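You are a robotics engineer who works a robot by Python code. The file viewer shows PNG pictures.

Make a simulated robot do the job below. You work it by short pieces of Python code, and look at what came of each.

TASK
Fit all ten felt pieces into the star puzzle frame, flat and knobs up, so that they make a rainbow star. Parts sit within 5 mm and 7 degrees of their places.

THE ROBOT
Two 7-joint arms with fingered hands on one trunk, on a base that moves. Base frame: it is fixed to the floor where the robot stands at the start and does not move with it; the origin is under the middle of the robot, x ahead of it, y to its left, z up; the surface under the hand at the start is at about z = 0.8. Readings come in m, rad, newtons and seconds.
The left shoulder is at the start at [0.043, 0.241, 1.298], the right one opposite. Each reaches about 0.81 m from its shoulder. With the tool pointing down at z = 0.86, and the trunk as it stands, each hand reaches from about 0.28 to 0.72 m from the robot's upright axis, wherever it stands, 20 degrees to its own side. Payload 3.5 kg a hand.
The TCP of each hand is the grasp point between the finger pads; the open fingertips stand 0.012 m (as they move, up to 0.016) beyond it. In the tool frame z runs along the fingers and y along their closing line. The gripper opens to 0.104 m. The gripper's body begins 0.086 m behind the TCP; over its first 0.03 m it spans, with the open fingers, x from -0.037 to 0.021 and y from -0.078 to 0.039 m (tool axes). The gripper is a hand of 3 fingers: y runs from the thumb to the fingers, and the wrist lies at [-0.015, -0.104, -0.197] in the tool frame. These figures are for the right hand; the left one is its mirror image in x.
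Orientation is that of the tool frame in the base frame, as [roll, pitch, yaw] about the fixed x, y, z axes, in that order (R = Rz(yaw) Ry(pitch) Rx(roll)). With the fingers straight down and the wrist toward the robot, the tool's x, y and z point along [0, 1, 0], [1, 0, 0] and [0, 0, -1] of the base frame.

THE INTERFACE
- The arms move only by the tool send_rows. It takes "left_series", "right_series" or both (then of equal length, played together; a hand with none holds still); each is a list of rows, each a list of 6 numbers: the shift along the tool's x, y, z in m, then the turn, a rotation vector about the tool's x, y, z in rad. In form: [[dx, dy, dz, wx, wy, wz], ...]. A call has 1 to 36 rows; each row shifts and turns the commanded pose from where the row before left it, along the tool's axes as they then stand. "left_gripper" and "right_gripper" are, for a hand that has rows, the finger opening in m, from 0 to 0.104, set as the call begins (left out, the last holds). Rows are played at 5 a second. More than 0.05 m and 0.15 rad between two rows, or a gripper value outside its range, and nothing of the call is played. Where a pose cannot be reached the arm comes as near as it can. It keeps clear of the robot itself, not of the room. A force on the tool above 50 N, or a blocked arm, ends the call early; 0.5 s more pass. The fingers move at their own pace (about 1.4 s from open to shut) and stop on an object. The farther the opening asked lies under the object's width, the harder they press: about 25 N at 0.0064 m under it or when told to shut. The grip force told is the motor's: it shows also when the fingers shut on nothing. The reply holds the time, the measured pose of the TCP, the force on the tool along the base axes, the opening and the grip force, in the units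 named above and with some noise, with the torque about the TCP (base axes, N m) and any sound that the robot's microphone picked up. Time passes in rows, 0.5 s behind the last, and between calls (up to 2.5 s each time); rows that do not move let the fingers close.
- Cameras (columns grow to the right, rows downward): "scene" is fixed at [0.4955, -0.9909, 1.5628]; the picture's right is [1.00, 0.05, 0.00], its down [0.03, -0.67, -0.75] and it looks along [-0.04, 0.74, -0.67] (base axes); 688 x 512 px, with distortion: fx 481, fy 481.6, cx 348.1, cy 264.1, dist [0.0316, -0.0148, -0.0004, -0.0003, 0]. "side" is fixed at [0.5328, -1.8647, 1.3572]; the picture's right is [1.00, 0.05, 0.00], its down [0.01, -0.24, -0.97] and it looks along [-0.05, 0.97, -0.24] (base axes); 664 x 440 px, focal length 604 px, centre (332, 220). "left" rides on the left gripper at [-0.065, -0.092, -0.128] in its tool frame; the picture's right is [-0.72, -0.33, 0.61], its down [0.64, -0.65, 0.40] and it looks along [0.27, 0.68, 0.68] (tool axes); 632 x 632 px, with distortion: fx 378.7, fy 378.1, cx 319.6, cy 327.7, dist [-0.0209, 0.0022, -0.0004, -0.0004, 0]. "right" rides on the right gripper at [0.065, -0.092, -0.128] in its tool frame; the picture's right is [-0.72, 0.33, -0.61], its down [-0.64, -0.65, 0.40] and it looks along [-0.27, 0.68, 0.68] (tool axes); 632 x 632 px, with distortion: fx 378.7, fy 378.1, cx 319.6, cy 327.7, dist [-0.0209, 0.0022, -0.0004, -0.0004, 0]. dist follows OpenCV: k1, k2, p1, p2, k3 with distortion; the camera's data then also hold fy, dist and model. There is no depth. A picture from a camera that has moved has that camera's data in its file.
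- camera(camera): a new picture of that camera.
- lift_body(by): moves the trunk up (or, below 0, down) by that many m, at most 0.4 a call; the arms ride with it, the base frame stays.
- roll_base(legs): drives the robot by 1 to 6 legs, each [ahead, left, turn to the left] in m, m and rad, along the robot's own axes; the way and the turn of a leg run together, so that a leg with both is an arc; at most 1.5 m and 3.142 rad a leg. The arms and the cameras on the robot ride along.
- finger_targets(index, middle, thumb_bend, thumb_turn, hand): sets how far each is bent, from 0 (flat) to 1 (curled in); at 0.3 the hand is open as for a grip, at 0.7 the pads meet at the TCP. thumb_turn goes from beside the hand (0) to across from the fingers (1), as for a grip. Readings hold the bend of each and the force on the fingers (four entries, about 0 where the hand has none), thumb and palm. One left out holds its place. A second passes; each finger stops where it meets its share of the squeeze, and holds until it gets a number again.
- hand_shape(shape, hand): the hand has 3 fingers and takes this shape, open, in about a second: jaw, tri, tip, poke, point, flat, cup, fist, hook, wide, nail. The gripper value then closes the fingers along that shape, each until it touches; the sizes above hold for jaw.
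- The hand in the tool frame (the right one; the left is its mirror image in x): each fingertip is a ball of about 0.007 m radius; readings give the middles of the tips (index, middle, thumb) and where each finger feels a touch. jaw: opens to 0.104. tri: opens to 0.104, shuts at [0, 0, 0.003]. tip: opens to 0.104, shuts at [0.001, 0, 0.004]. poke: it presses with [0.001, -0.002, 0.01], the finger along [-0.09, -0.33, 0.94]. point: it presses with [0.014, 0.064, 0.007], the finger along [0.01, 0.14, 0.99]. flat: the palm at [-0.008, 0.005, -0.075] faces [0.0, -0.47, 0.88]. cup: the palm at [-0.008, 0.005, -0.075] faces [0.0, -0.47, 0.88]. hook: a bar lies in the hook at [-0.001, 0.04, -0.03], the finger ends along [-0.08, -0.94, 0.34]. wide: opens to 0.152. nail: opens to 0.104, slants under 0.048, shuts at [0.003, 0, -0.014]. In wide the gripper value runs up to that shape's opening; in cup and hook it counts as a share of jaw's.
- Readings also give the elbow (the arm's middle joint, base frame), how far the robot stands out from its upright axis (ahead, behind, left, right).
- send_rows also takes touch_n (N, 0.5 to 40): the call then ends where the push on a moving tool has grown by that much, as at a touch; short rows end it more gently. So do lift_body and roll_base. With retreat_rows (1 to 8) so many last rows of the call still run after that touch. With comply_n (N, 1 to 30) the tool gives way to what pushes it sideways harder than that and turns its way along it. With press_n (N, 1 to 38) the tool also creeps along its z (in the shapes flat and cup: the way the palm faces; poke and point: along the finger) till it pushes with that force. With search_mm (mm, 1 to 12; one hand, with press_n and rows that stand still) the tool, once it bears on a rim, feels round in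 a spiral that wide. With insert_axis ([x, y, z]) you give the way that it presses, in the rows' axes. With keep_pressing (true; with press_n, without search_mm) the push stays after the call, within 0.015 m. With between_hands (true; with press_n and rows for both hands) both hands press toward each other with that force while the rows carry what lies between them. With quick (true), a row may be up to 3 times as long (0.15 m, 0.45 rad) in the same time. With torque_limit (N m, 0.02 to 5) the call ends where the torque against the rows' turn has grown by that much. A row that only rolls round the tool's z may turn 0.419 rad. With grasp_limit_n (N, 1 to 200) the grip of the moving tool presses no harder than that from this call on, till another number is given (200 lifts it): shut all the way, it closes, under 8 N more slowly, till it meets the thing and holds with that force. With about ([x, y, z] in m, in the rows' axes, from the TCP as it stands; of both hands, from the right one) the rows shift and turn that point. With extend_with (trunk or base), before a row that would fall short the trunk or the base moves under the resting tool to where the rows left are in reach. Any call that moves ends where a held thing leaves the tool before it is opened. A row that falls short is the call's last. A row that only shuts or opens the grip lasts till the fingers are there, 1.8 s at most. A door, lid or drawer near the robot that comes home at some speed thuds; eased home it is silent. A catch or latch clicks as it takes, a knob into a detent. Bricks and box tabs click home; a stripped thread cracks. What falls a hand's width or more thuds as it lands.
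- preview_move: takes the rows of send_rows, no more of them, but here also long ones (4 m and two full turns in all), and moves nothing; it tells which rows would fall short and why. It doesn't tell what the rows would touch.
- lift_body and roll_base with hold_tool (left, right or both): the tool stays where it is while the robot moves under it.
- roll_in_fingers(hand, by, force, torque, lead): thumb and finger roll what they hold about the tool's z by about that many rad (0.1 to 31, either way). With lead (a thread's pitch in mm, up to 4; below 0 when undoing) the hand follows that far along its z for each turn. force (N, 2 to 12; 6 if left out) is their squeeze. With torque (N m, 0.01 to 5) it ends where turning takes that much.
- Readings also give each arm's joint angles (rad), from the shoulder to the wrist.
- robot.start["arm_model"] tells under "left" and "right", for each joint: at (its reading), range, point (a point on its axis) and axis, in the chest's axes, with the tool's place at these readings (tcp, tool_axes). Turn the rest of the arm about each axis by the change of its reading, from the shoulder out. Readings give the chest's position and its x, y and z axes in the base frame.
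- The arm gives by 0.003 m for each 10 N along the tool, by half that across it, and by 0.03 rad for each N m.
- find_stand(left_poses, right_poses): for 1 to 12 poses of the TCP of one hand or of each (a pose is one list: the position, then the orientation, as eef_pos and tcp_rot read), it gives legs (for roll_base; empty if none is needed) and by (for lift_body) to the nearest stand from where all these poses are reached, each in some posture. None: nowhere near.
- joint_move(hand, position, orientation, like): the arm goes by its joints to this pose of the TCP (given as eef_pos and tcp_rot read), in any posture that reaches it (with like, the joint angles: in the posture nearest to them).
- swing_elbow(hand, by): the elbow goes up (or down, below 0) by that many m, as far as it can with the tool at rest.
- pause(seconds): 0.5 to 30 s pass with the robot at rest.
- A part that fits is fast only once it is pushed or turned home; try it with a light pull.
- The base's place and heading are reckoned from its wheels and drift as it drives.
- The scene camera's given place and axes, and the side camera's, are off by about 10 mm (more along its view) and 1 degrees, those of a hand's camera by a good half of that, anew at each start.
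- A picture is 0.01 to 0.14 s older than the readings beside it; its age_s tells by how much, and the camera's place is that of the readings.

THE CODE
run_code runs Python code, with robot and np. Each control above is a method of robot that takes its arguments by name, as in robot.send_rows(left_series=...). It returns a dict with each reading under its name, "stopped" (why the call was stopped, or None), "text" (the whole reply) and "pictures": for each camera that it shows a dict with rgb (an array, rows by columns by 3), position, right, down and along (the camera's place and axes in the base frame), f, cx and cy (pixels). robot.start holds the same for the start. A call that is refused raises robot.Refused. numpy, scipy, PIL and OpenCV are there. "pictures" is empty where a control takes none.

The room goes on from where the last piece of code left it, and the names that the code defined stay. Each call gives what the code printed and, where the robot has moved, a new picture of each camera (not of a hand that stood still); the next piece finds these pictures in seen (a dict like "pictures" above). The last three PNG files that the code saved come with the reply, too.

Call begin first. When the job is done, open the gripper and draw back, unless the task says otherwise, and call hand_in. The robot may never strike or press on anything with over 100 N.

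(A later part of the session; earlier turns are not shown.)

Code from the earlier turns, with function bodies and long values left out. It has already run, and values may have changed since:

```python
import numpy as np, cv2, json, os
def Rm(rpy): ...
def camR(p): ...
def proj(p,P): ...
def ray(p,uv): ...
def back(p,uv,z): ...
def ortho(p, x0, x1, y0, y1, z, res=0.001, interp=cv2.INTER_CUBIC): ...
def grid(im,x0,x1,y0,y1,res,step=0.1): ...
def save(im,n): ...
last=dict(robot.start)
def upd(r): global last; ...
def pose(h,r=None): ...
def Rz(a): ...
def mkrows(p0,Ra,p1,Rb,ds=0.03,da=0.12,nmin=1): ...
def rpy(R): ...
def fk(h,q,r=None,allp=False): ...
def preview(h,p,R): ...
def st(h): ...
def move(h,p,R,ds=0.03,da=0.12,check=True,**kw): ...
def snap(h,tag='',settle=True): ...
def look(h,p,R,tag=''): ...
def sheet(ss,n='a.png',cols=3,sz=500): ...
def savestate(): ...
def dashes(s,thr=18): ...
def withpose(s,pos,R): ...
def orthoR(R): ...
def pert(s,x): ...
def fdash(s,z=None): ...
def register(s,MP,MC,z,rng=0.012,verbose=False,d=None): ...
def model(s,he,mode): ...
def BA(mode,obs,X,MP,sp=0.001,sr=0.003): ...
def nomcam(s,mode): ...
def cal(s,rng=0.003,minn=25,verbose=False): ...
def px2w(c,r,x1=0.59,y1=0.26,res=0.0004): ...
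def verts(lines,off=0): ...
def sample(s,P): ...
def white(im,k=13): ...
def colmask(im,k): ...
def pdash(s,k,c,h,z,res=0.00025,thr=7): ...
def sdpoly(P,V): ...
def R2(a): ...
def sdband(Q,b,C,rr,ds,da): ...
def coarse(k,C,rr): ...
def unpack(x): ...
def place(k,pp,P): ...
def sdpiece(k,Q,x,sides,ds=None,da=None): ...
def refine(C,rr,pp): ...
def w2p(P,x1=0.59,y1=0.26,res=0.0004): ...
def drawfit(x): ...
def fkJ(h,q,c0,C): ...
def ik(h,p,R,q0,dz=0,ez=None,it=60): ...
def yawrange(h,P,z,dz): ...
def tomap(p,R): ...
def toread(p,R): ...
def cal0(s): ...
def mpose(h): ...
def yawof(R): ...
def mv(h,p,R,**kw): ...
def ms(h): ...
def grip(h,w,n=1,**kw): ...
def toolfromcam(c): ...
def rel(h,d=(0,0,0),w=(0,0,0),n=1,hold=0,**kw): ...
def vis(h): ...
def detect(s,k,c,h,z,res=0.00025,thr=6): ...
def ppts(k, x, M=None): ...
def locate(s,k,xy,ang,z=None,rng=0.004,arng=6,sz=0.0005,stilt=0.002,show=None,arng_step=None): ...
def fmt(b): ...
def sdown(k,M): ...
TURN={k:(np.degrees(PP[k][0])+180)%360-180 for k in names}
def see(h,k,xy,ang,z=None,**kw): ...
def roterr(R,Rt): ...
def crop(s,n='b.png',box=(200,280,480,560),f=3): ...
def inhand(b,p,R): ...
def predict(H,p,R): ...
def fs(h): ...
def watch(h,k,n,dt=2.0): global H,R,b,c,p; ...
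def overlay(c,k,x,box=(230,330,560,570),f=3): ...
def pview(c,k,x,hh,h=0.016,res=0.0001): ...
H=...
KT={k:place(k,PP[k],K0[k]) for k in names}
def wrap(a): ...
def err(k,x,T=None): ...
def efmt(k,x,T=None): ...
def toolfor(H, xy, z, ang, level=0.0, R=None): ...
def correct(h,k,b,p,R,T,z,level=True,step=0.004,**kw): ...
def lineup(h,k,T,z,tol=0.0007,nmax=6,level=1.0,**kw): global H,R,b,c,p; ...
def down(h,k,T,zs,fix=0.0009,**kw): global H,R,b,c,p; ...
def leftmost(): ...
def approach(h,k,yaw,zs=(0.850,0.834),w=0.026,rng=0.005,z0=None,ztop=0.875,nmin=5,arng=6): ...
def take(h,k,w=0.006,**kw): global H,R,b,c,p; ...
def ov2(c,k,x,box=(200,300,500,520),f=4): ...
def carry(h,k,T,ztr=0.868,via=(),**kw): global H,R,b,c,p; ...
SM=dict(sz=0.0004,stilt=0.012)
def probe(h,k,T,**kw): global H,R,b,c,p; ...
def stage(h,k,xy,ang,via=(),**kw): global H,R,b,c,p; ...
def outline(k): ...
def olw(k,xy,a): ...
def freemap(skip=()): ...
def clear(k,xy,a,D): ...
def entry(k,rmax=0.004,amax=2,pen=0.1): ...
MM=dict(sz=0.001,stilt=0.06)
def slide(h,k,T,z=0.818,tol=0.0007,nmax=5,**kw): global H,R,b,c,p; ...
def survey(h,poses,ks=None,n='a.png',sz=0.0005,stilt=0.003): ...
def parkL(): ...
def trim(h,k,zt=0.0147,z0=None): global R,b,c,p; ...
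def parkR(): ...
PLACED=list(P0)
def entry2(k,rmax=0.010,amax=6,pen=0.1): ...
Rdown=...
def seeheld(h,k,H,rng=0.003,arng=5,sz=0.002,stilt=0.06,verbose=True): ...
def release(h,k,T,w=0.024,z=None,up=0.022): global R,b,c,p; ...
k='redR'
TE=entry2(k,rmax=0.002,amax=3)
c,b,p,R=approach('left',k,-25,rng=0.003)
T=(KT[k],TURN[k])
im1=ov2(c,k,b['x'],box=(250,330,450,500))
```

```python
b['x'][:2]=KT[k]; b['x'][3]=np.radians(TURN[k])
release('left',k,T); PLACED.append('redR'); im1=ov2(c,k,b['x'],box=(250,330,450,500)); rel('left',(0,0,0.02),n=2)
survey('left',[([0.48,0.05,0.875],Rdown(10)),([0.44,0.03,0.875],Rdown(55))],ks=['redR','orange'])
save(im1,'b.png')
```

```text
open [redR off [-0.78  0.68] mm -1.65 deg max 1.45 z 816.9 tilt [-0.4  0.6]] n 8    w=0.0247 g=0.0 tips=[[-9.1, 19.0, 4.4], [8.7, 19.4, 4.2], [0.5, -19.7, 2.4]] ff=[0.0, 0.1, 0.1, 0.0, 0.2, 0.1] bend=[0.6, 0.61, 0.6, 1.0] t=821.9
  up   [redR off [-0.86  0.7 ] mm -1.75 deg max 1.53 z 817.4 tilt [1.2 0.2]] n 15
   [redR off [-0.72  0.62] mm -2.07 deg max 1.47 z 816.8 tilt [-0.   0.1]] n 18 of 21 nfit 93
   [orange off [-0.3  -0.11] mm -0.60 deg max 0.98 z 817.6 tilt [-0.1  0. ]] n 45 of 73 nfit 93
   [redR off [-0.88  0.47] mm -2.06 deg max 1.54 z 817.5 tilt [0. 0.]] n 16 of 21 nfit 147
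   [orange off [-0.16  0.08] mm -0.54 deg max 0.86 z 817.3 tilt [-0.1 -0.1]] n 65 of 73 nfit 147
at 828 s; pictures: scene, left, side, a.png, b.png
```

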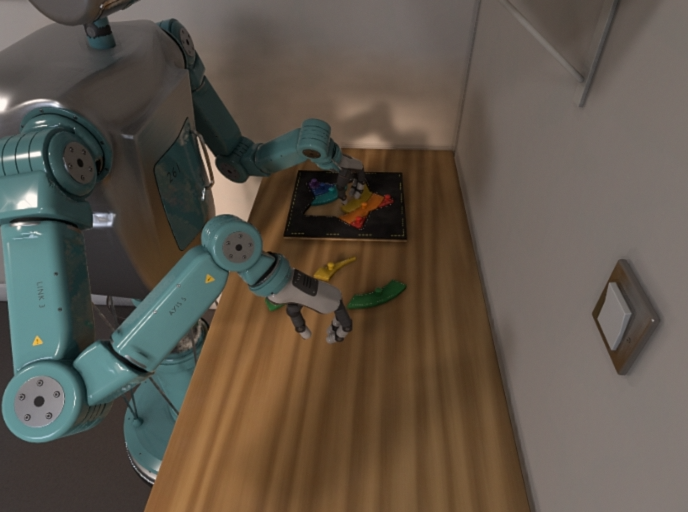

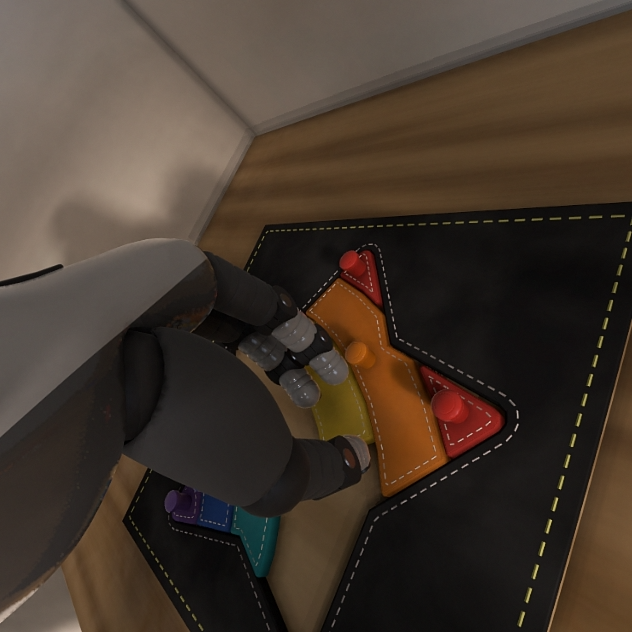

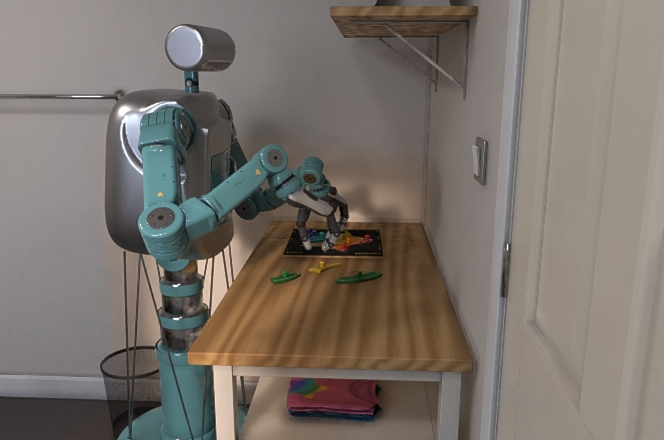

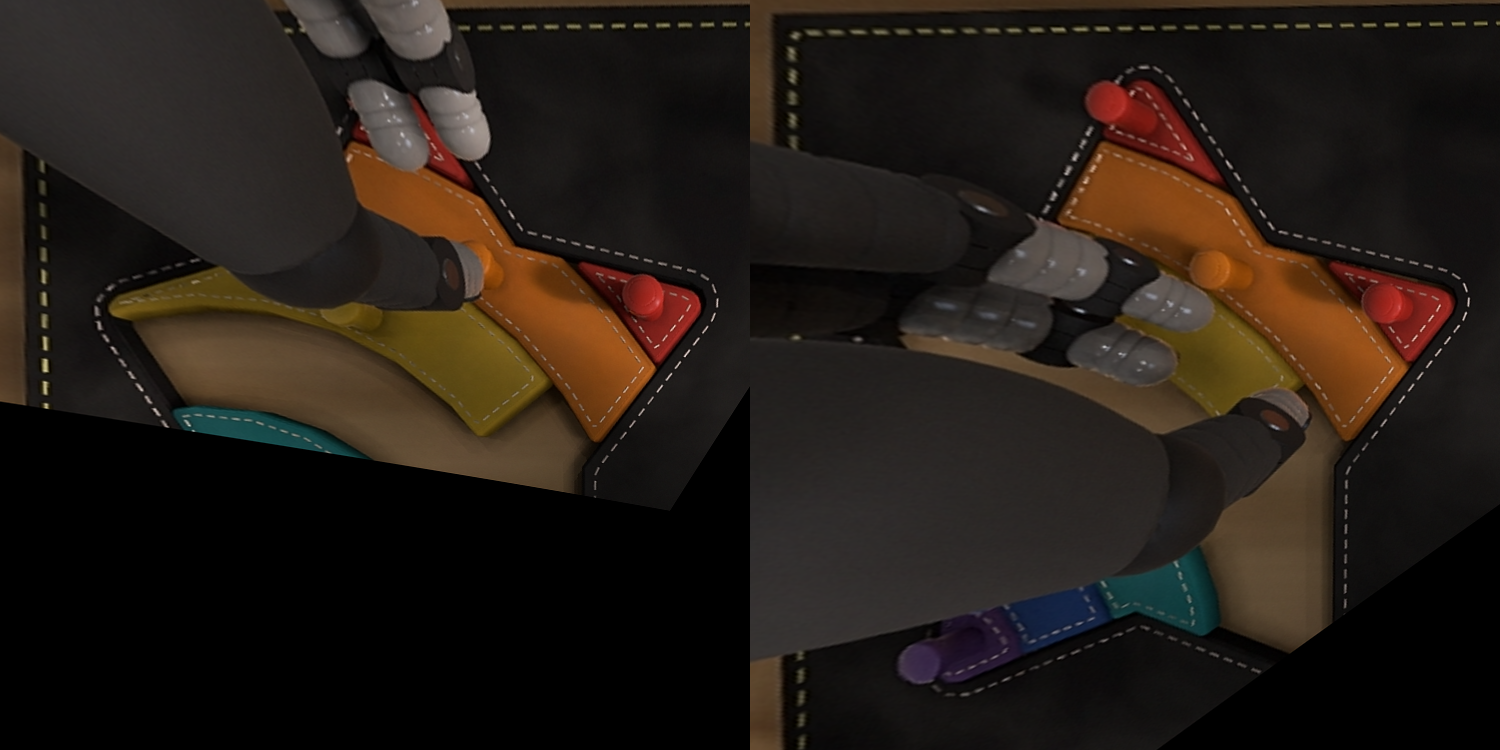

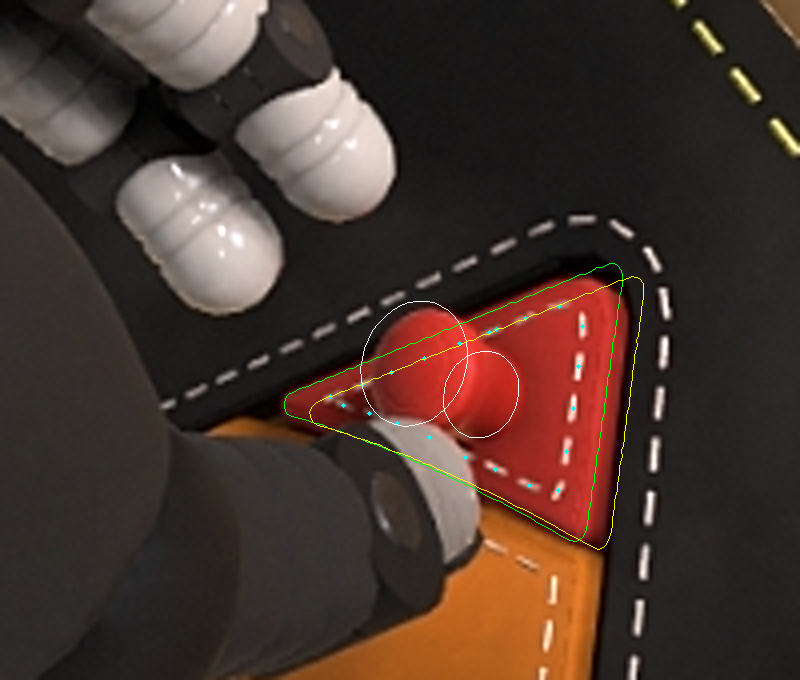

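```python
h='left'; k='ysmall'
print(last.keys() if hasattr(last,'keys') else '')
mv(h,np.array([0.43,-0.05,0.885]),Rdown(0),ds=0.03,da=0.1)
mv(h,np.array([0.41,-0.15,0.885]),Rdown(-60),ds=0.03,da=0.1)
c,b,p,R=approach(h,k,-75); trim(h,k)
save(ov2(c,k,b['x'],np.array([120,200,520,600]),2),'a.png') if False else None
from PIL import Image
Image.fromarray(ov2(c,k,b['x'],(120,200,520,600),2)).save('a.png')
```

```text
dict_keys(['stopped', 'text', 'time_s', 'left_eef_pos', 'left_tcp_rot', 'left_contact_force', 'left_wrist_torque', 'left_width', 'left_grasp_force', 'left_shape', 'left_bend', 'left_finger forces', 'left_fingertips', 'left_joint angles', 'left_elbow', 'right_eef_pos', 'right_tcp_rot', 'right_contact_force', 'right_wrist_torque', 'right_width', 'right_grasp_force', 'right_shape', 'right_bend', 'right_finger forces', 'right_fingertips', 'right_joint angles', 'right_elbow', 'trunk travel left (down, up)', 'robot x, y, heading', 'stands out', 'chest position', 'chest axes', 'pictures', 'arm_model', "left joints allow a turn about the tool's z of", 'left_mean force', 'right_mean force', 'taken', "right joints allow a turn about the tool's z of", 'left_touch', 'stopped in row 2 (left hand)', 'right_touch', 'stopped in row 3 (left hand)'])
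  see xyz=[ 409.15 -170.19  809.68] ang=99.41 tilt=[-0.07  0.02] n=30/37 rms=0.28 sd=[0.11 0.09 0.22],[0.1  0.13 0.11] tool [ 410.3 -168.8  850.6] nfit 0
  see xyz=[ 408.81 -170.6   810.33] ang=99.68 tilt=[-0.04  0.02] n=24/30 rms=0.28 sd=[0.11 0.11 0.22],[0.11 0.12 0.11] tool [ 408.9 -168.3  834.8] nfit 0
  see xyz=[ 408.61 -170.22  810.08] ang=99.55 tilt=[-0.08  0.05] n=17/22 rms=0.29 sd=[0.13 0.15 0.27],[0.14 0.14 0.13] tool [ 408.6 -168.5  824.2] knob in tool [-0.4  1.7 14.1]
left p=[ 408.5 -168.7  824. ] yaw=-74.73 z-axis=[-0.007  0.002] F=[0.0, 0.4, 0.7] w=0.0259 g=0.0 el=[0.2  0.13 0.98] q=[ 0.58  0.41 -0.82  1.78  0.91 -1.22 -0.46]
at 840 s; pictures: scene, left, side, a.png
```

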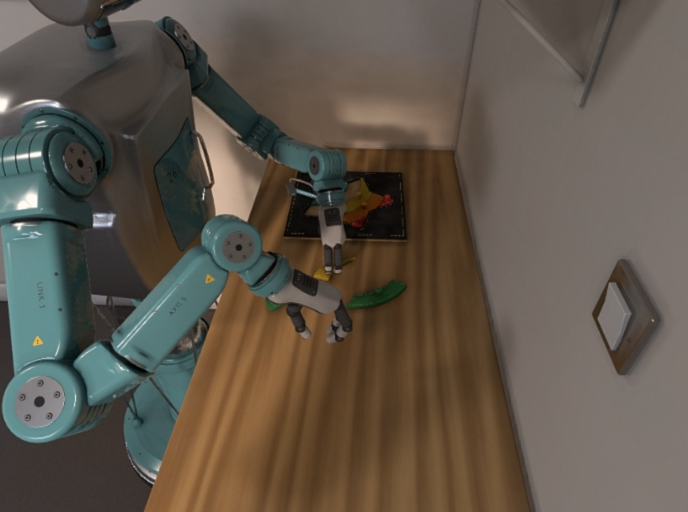

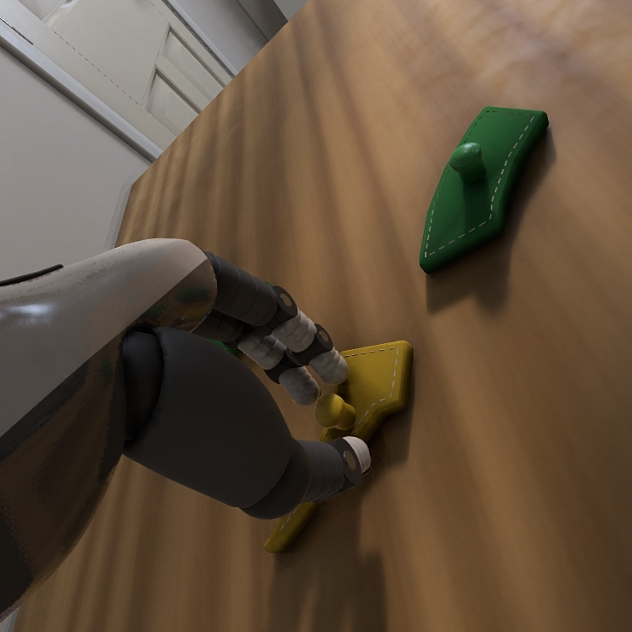

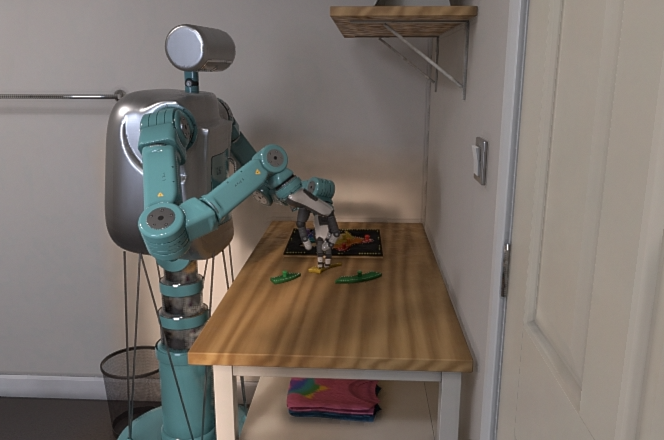

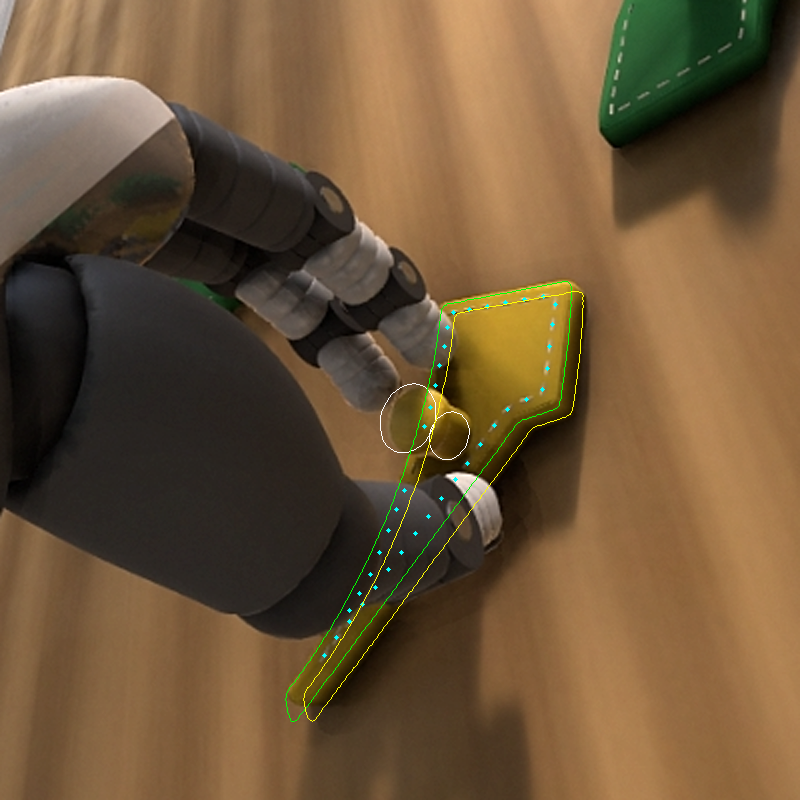

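```python
take(h,k,w=0.006,**MM)
Image.fromarray(ov2(c,k,b['x'],(120,200,520,600),2)).save('a.png')
```

```text
held xyz=[ 408.17 -172.11  811.95] ang=102.19 tilt=[1.37 3.53] n=21/23 rms=0.23 sd=[0.13 0.13 0.23],[0.21 0.34 0.43] | in tool [-1.4  3.5 12.2] rel yaw 176.81 nfit 0
   w=0.0107 g=18.2 tips=[[-9.2, 10.8, 3.0], [8.8, 10.2, 3.3], [-0.7, -7.1, 0.8]] ff=[9.4, 11.6, 0.0, 0.1, 9.6, 0.0] bend=[0.68, 0.69, 0.67, 1.0] t=843.5
  held xyz=[ 408.57 -170.87  819.37] ang=88.53 tilt=[1.63 0.27] n=17/20 rms=0.23 sd=[0.22 0.26 0.41],[0.22 0.48 0.45] | in tool [-0.8  2.7 13. ] rel yaw 163.17 nfit 0
   w=0.0094 g=11.3 tips=[[-8.3, 11.3, 2.8], [8.4, 10.0, 3.1], [1.0, -8.8, 2.5]] ff=[4.5, 3.2, 0.0, 0.0, 6.5, 0.0] bend=[0.67, 0.69, 0.67, 1.0] t=847.1
at 847 s; pictures: scene, left, side, a.png
```

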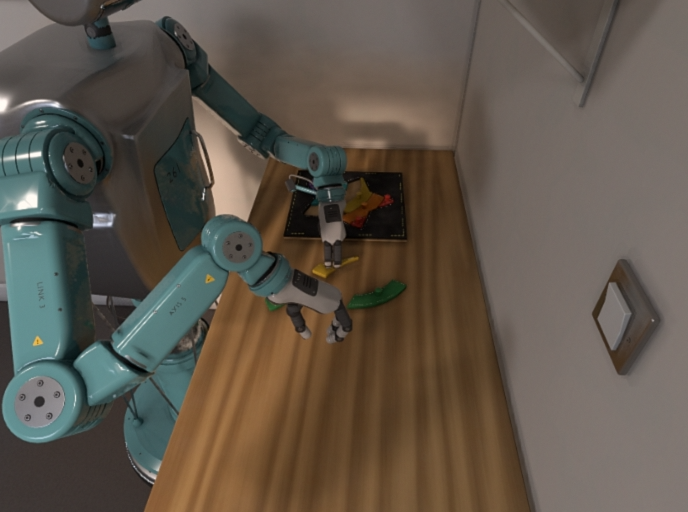

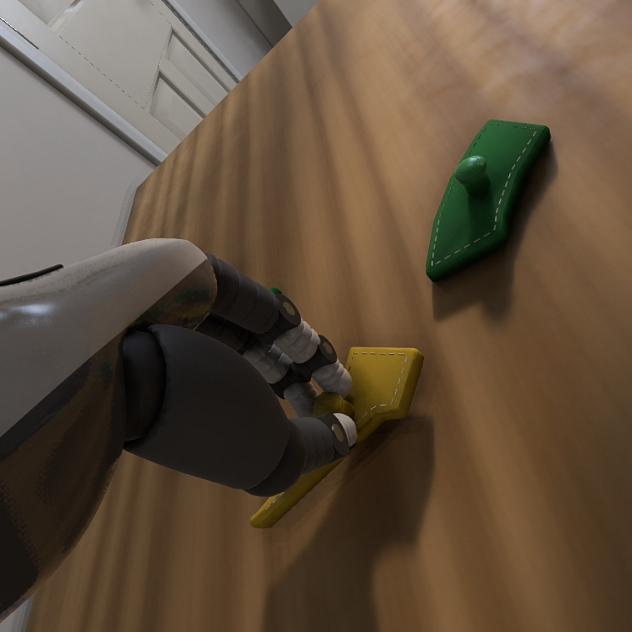

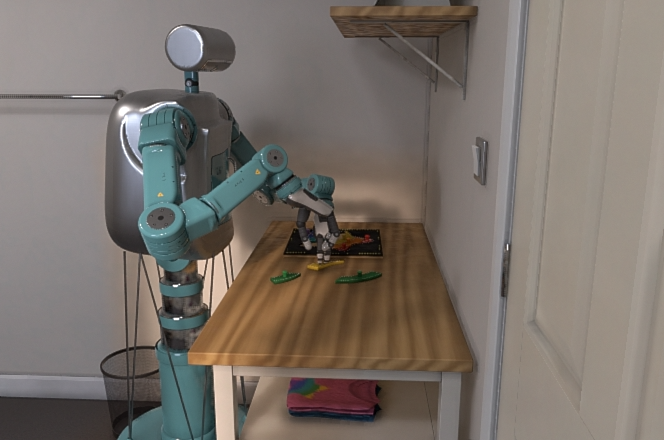

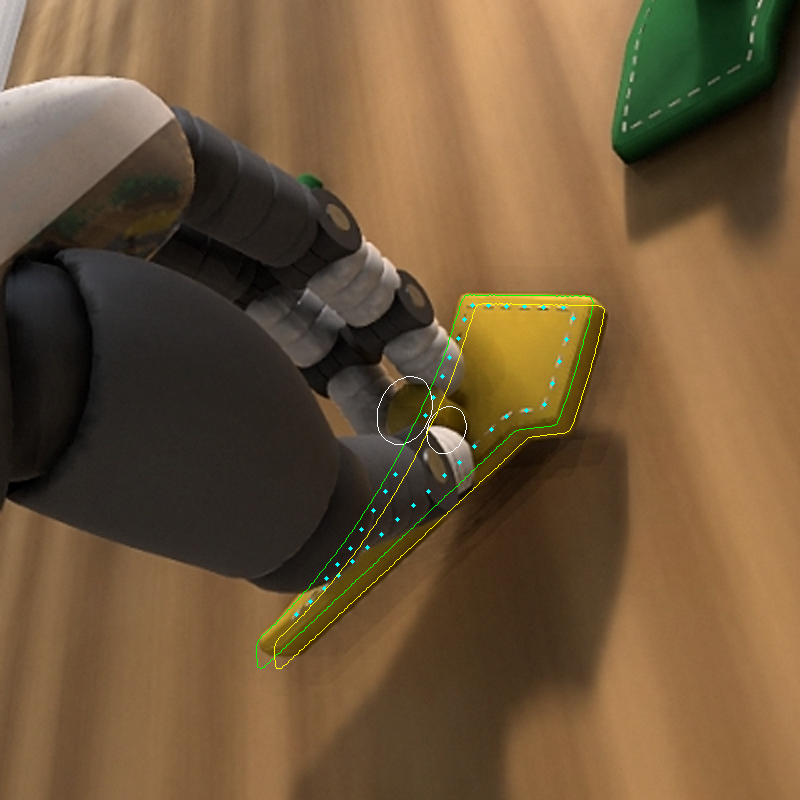

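```python
upd(robot.pause(seconds=2)); c,b,p,R,H=seeheld(h,k,H,arng=10,**MM); print(fs(h))
TE=entry2(k,0.004,4,0.1)
```

```text
held xyz=[ 407.71 -170.64  819.48] ang=87.93 tilt=[1.04 0.36] n=18/25 rms=0.30 sd=[0.19 0.22 0.37],[0.21 0.41 0.42] | in tool [-1.6  2.2 12.9] rel yaw 162.57 nfit 0
   w=0.0083 g=9.4 tips=[[-9.1, 10.8, 2.9], [8.6, 8.4, 2.7], [0.0, -9.2, 2.7]] ff=[4.8, 3.6, 0.1, 0.0, 6.9, 0.0] bend=[0.67, 0.69, 0.68, 1.0] t=849.6
  entry ysmall shift [0.33 0.78] turn 0.43 clearance 1.65
at 850 s; pictures: scene, side
```

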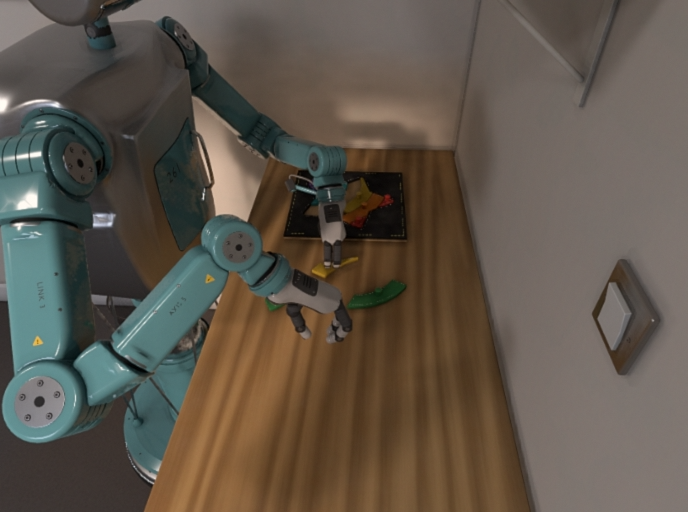

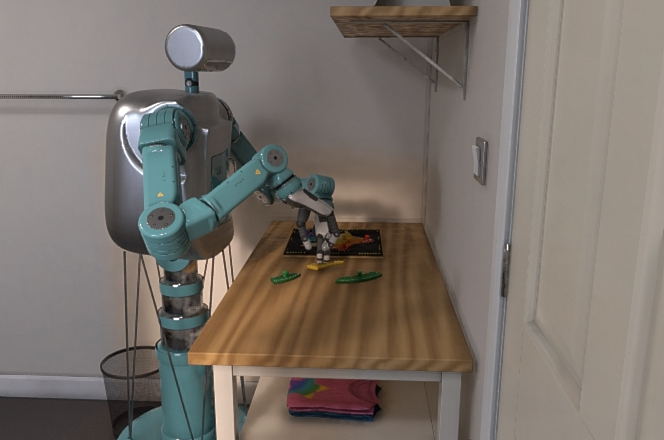

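```python
def prevpath(h,wps):
    p0,Ra=pose(h); rows=[]
    for P,Rr in wps:
        P,Rr=toread(np.array(P,float),Rr); rows+=mkrows(p0,Ra,P,Rr,0.06,0.2); p0,Ra=P,Rr
    print(len(rows)); return robot.preview_move(**{h+'_series':rows})['text']
pt,Rt=toolfor(H,TE[0],0.8175,TE[1]); print(yawof(Rt),pt)
print(prevpath(h,[((0.409,-0.168,0.868),Rdown(-75)),((0.42,-0.06,0.868),Rdown(0)),((pt[0],pt[1],0.868),Rt),(pt,Rt)]))
upd(robot.pause(seconds=3)); c,b,p,R,H=seeheld(h,k,H,arng=10,**MM); print(fs(h))
```

```text
83.38142446870582 [0.38914058 0.03978669 0.83041769]
17
every row is in reach
left fingertips at the last pose, as now bent (base frame): [[0.4, 0.048, 0.827], [0.381, 0.048, 0.827], [0.388, 0.029, 0.828]]
  held xyz=[ 407.8  -171.1   819.16] ang=89.54 tilt=[1.69 0.47] n=18/21 rms=0.22 sd=[0.17 0.21 0.34],[0.22 0.37 0.4 ] | in tool [-1.6  2.7 13.2] rel yaw 164.18 nfit 0
   w=0.0088 g=10.5 tips=[[-9.1, 10.8, 2.9], [9.2, 8.7, 2.4], [0.0, -9.2, 2.7]] ff=[6.7, 4.0, 0.0, 0.0, 8.7, 0.0] bend=[0.67, 0.7, 0.67, 1.0] t=853.1
at 853 s; pictures: scene, side
```

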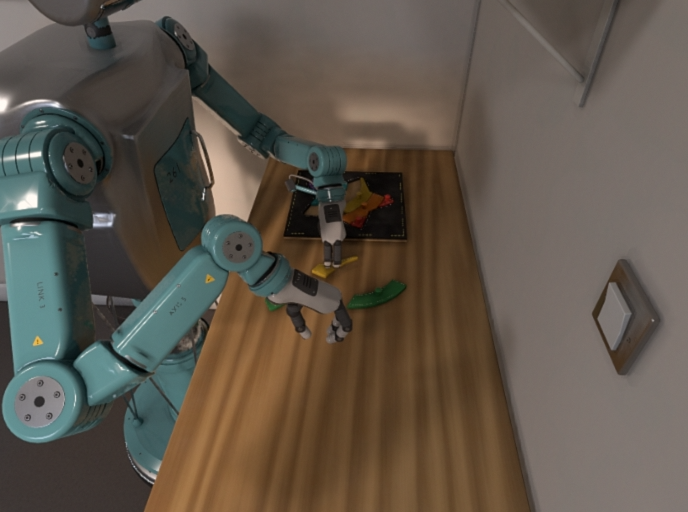

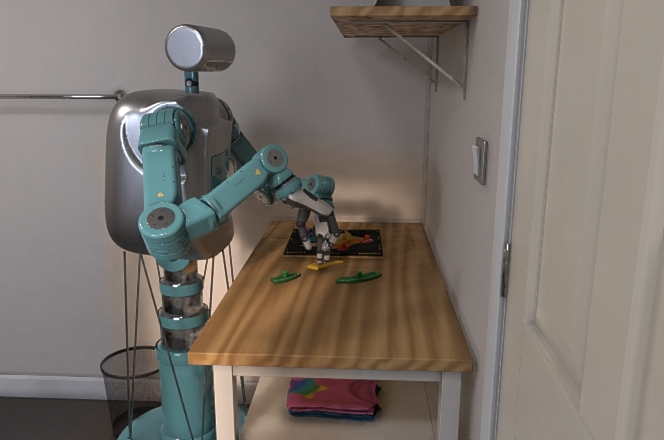

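```python
carry(h,k,TE,via=[(np.array([0.42,-0.08,0.868]),Rdown(0))],**MM); print(ms(h)); print(fs(h))
lineup(h,k,TE,0.838,tol=0.003,level=0.8,**MM); print(fs(h))
Image.fromarray(ov2(c,k,b['x'],(170,230,520,580),3)).save('a.png')
```

```text
place yaw 81.8
  held xyz=[390.5   42.43 854.37] ang=-114.31 tilt=[-2.78  1.71] n=19/52 rms=0.27 sd=[0.1  0.27 0.38],[0.21 0.43 0.34] | in tool [-1.3  3.  14.6] rel yaw 163.96 nfit 135
left p=[387.7  41.4 868.9] yaw=81.80 z-axis=[ 0.004 -0.003] F=[-0.8, 0.2, -0.2] w=0.0083 g=9.3 el=[0.3  0.19 1.17] q=[ 1.48  0.65 -1.91  2.04  1.04 -1.87  2.9 ]
   w=0.0083 g=9.3 tips=[[-8.0, 10.8, 3.6], [9.3, 8.9, 3.2], [0.0, -9.2, 2.7]] ff=[6.1, 3.6, 0.0, 0.0, 6.6, 0.0] bend=[0.67, 0.69, 0.67, 1.0] t=864.9
   [ysmall off [ 1.07 -0.1 ] mm -2.32 deg max 2.32 z 837.8 tilt [-0.3 -1.4]] n 18 nfit 134 F [0.2, 0.2, 0.4]
   w=0.0074 g=6.8 tips=[[-9.0, 10.9, 4.4], [9.3, 8.9, 3.2], [0.2, -9.1, 3.5]] ff=[5.7, 2.2, 0.0, 0.0, 6.0, 0.0] bend=[0.67, 0.69, 0.68, 1.0] t=866.8
at 867 s; pictures: scene, left, side, a.png
```

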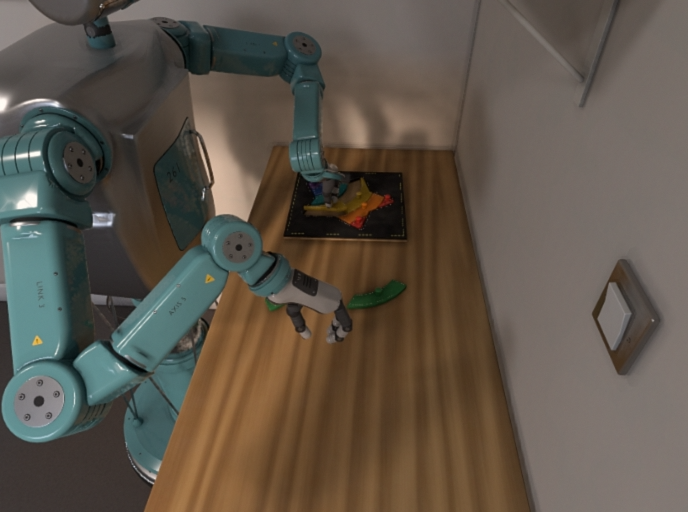

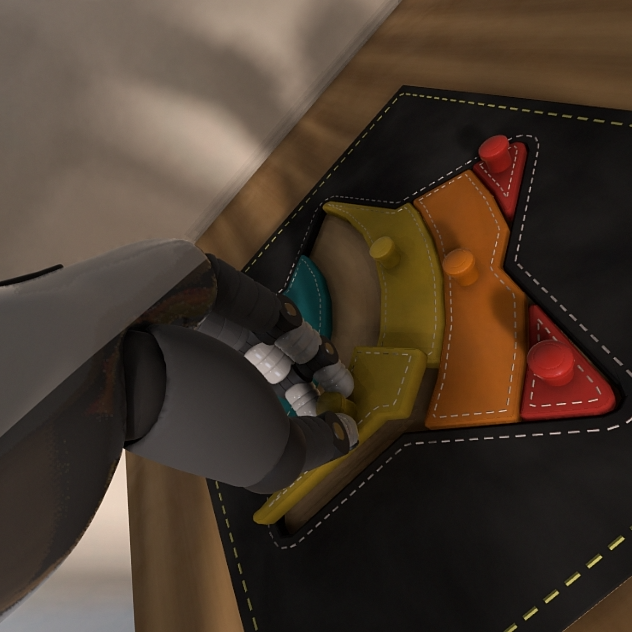

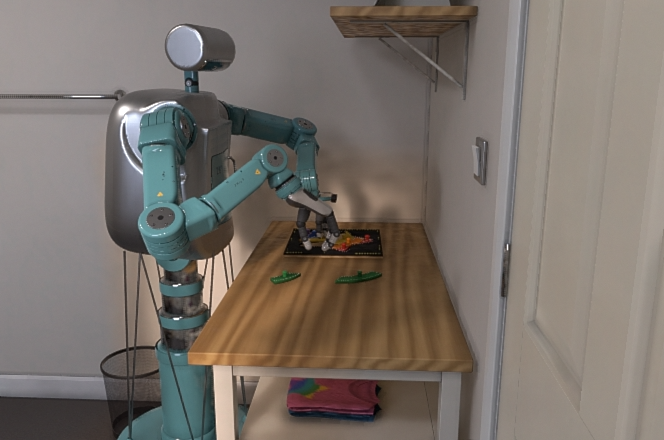

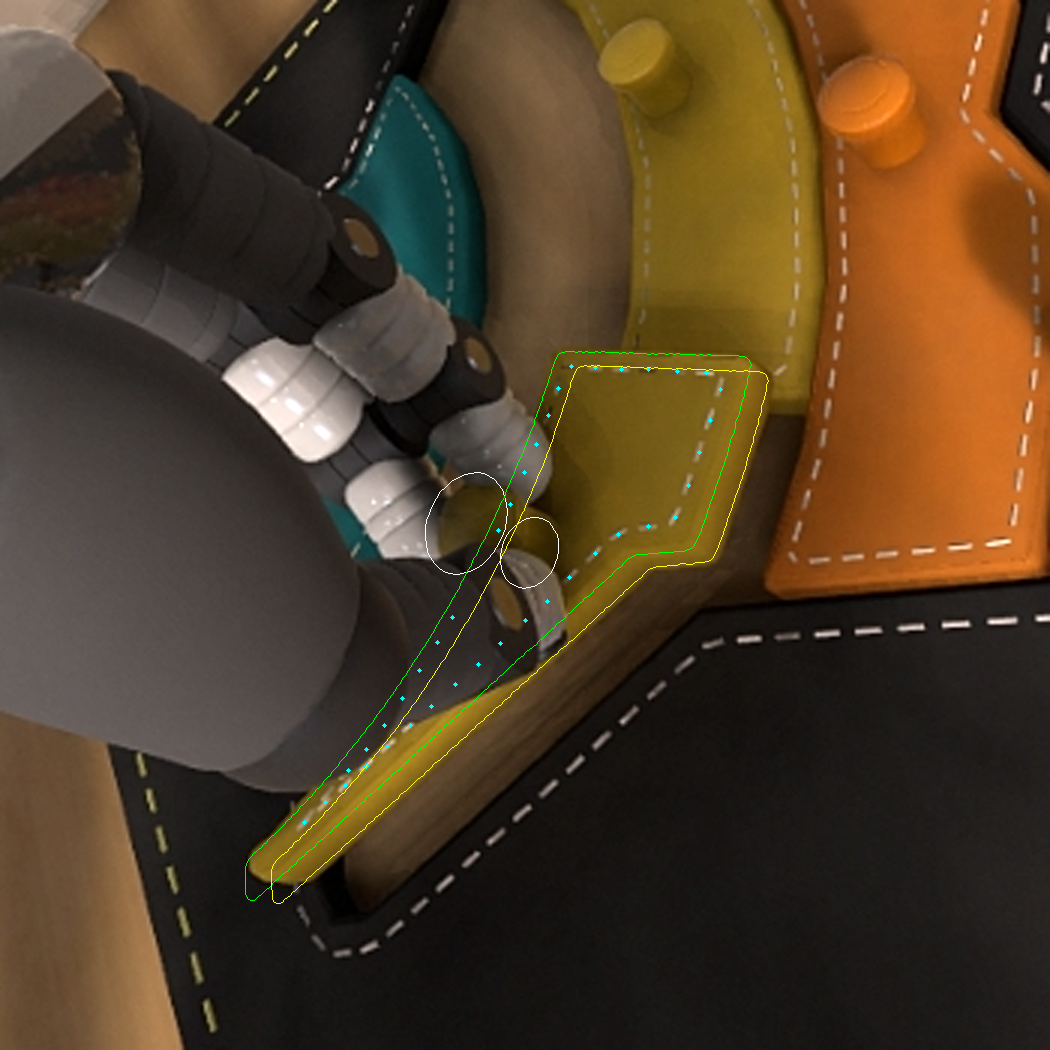

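```python
lineup(h,k,TE,0.8285,tol=0.0009,level=0.7,nmax=4,**MM); print(fs(h), (H[0]*1000).round(1))
Image.fromarray(ov2(c,k,b['x'],(170,230,520,580),3)).save('a.png')
```

```text
[ysmall off [ 0.26 -0.54] mm 1.28 deg max 1.85 z 829.1 tilt [ 0.3 -1.8]] n 19 nfit 136 F [0.9, 0.4, -0.3]
   [ysmall off [-0.97  1.19] mm 0.02 deg max 1.59 z 827.9 tilt [2.7 1.8]] n 20 nfit 140 F [0.1, -0.5, -0.4]
   [ysmall off [ 0.24 -0.09] mm 0.10 deg max 0.31 z 829.6 tilt [ 1.8 -0.2]] n 20 nfit 139 F [-0.7, -0.4, -0.4]
   w=0.0076 g=3.6 tips=[[-9.1, 11.8, 3.8], [8.8, 11.1, 2.4], [0.2, -9.8, 3.0]] ff=[1.9, 0.9, 0.0, 0.1, 2.0, 0.1] bend=[0.67, 0.68, 0.68, 1.0] t=871.0 [-1.7  2.9 14.4]
at 871 s; pictures: scene, left, side, a.png
```

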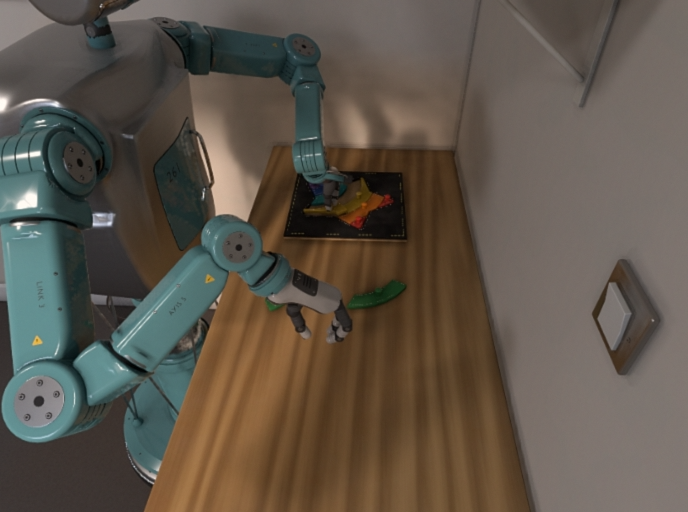

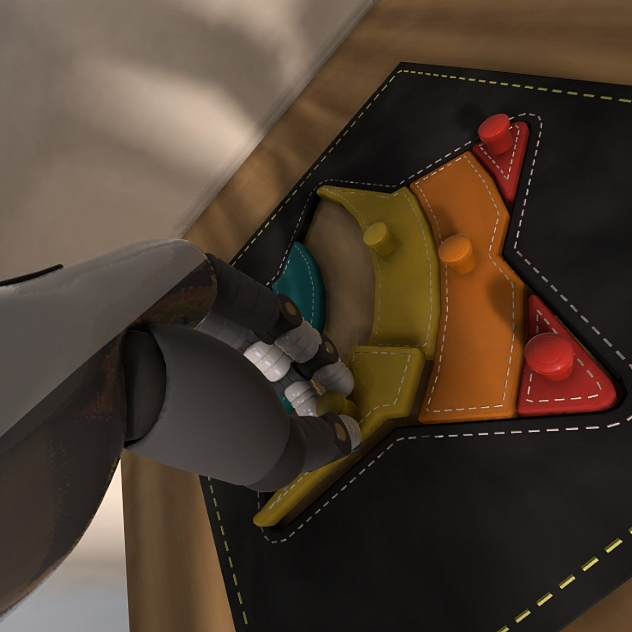

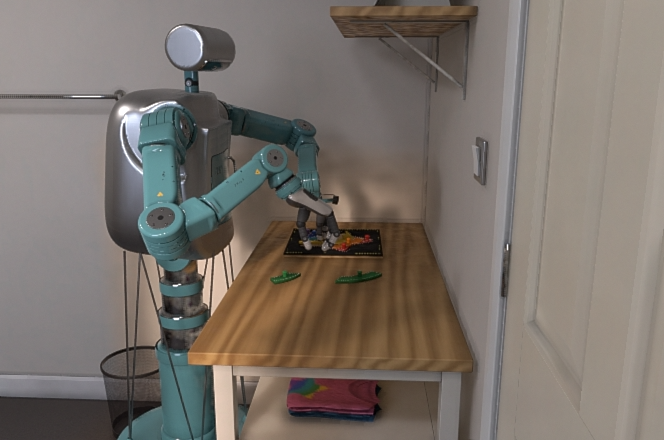

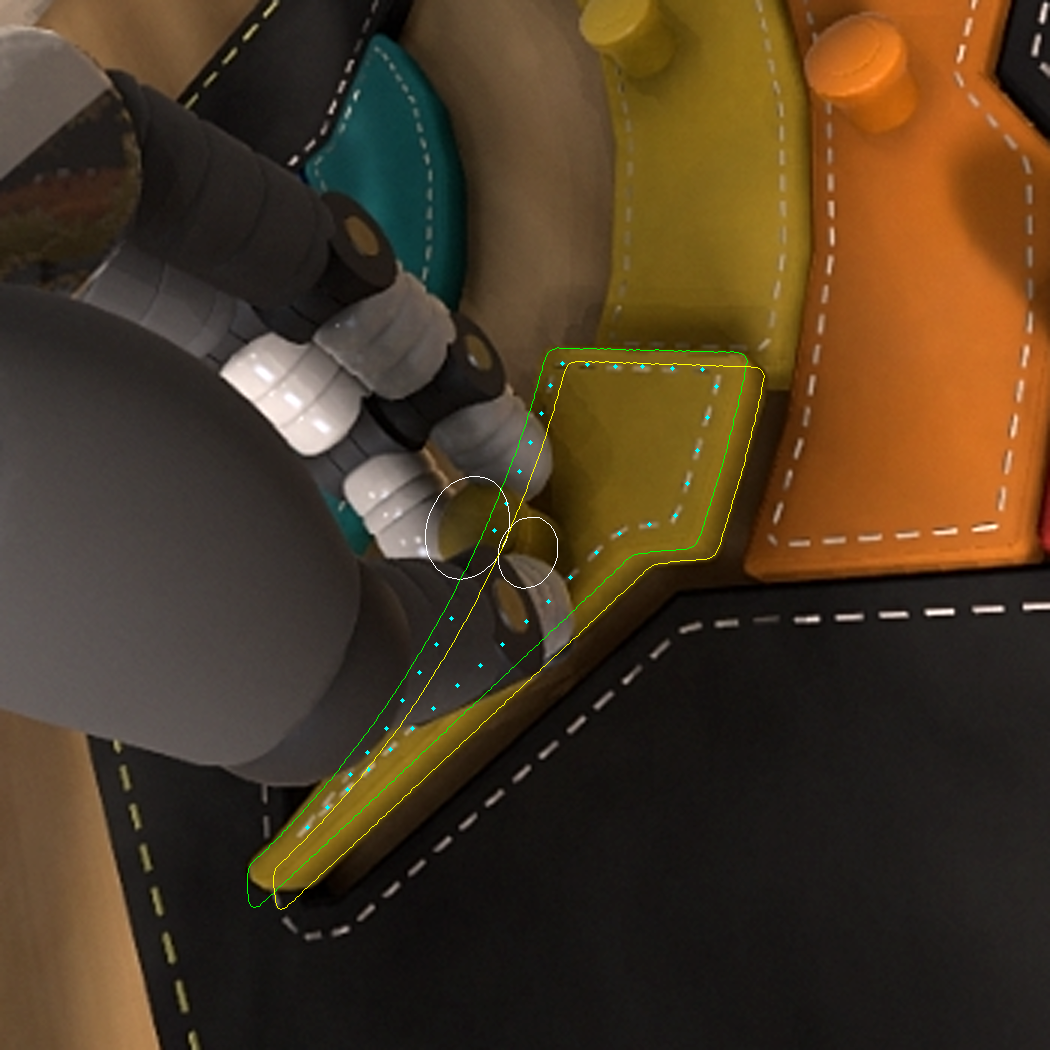

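```python
rel(h,(0,0,0.823-b['x'][2]),n=4,touch_n=3); probe(h,k,TE,**MM); print(fs(h))
Image.fromarray(ov2(c,k,b['x'],(170,230,520,580),3)).save('a.png')
```

```text
[ysmall off [-0.64  0.51] mm 0.70 deg max 1.18 z 821.5 tilt [-1.8  0.4]] tool [388.5  39.1 836.7] F [0.11, 0.08, -0.14] tq [0.03, -0.01, 0.01] ff [3.2, 2.2, 0.0, 0.1, 4.4, 0.0] in tool [-1.3  3.4 15.2]
   w=0.0082 g=8.7 tips=[[-9.1, 12.2, 3.7], [8.1, 9.7, 3.6], [0.6, -10.0, 2.1]] ff=[3.2, 2.2, 0.0, 0.1, 4.4, 0.0] bend=[0.66, 0.68, 0.67, 1.0] t=873.8
at 874 s; pictures: scene, left, side, a.png
```

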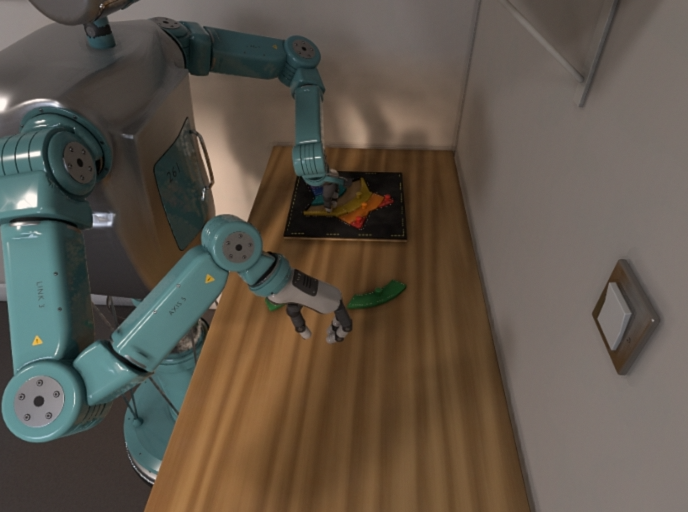

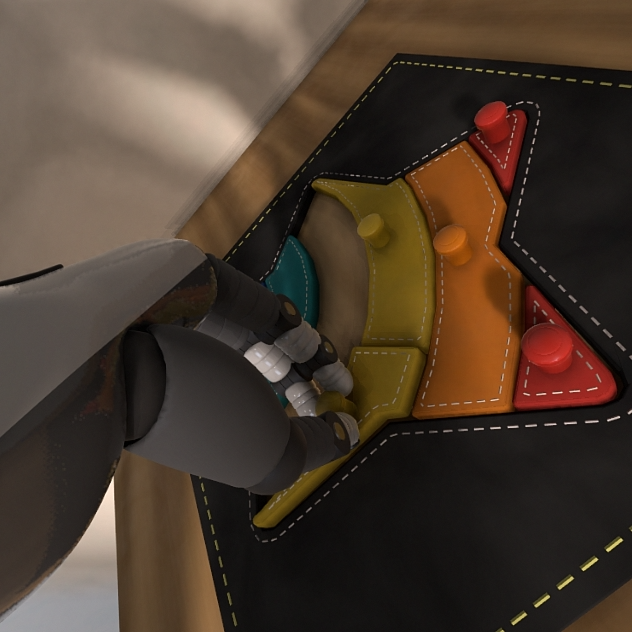

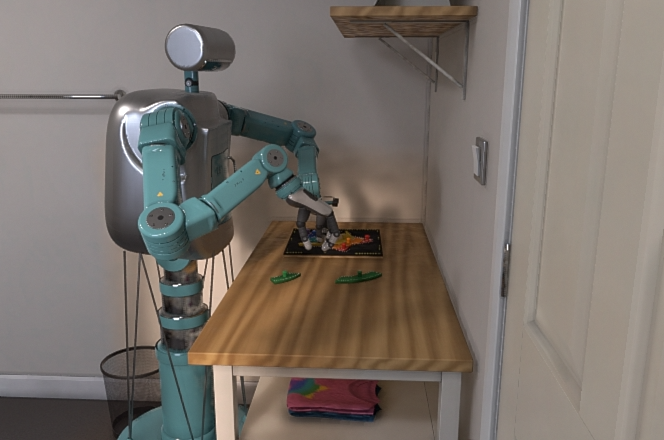

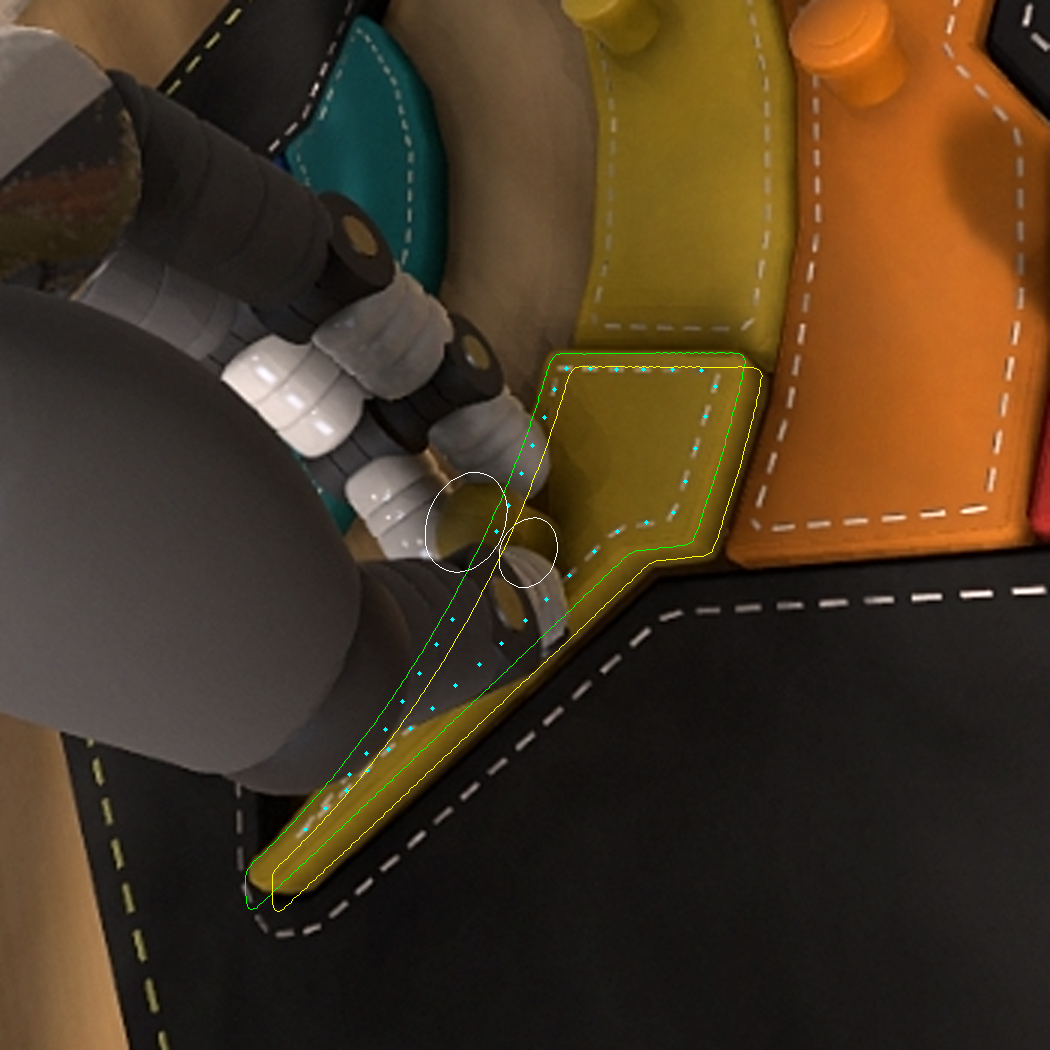

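```python
T=(KT[k]+np.array([0.0,-0.0003]),TURN[k])
down(h,k,T,(0.8187,),**MM); print(fs(h))
Image.fromarray(ov2(c,k,b['x'],(170,230,520,580),3)).save('a.png')
```

```text
[ysmall off [ 0.69 -0.56] mm -0.56 deg max 1.19 z 820.0 tilt [ 1.2 -0.5]] n 20 tool z 834.4 F [-0.04, 0.95, 0.73] g 5.7
   w=0.0075 g=5.7 tips=[[-8.7, 11.1, 4.2], [8.1, 10.1, 2.3], [0.2, -10.0, 3.3]] ff=[4.2, 3.4, 0.0, 0.0, 3.7, 0.0] bend=[0.67, 0.69, 0.68, 1.0] t=876.0
at 876 s; pictures: scene, side, a.png
```

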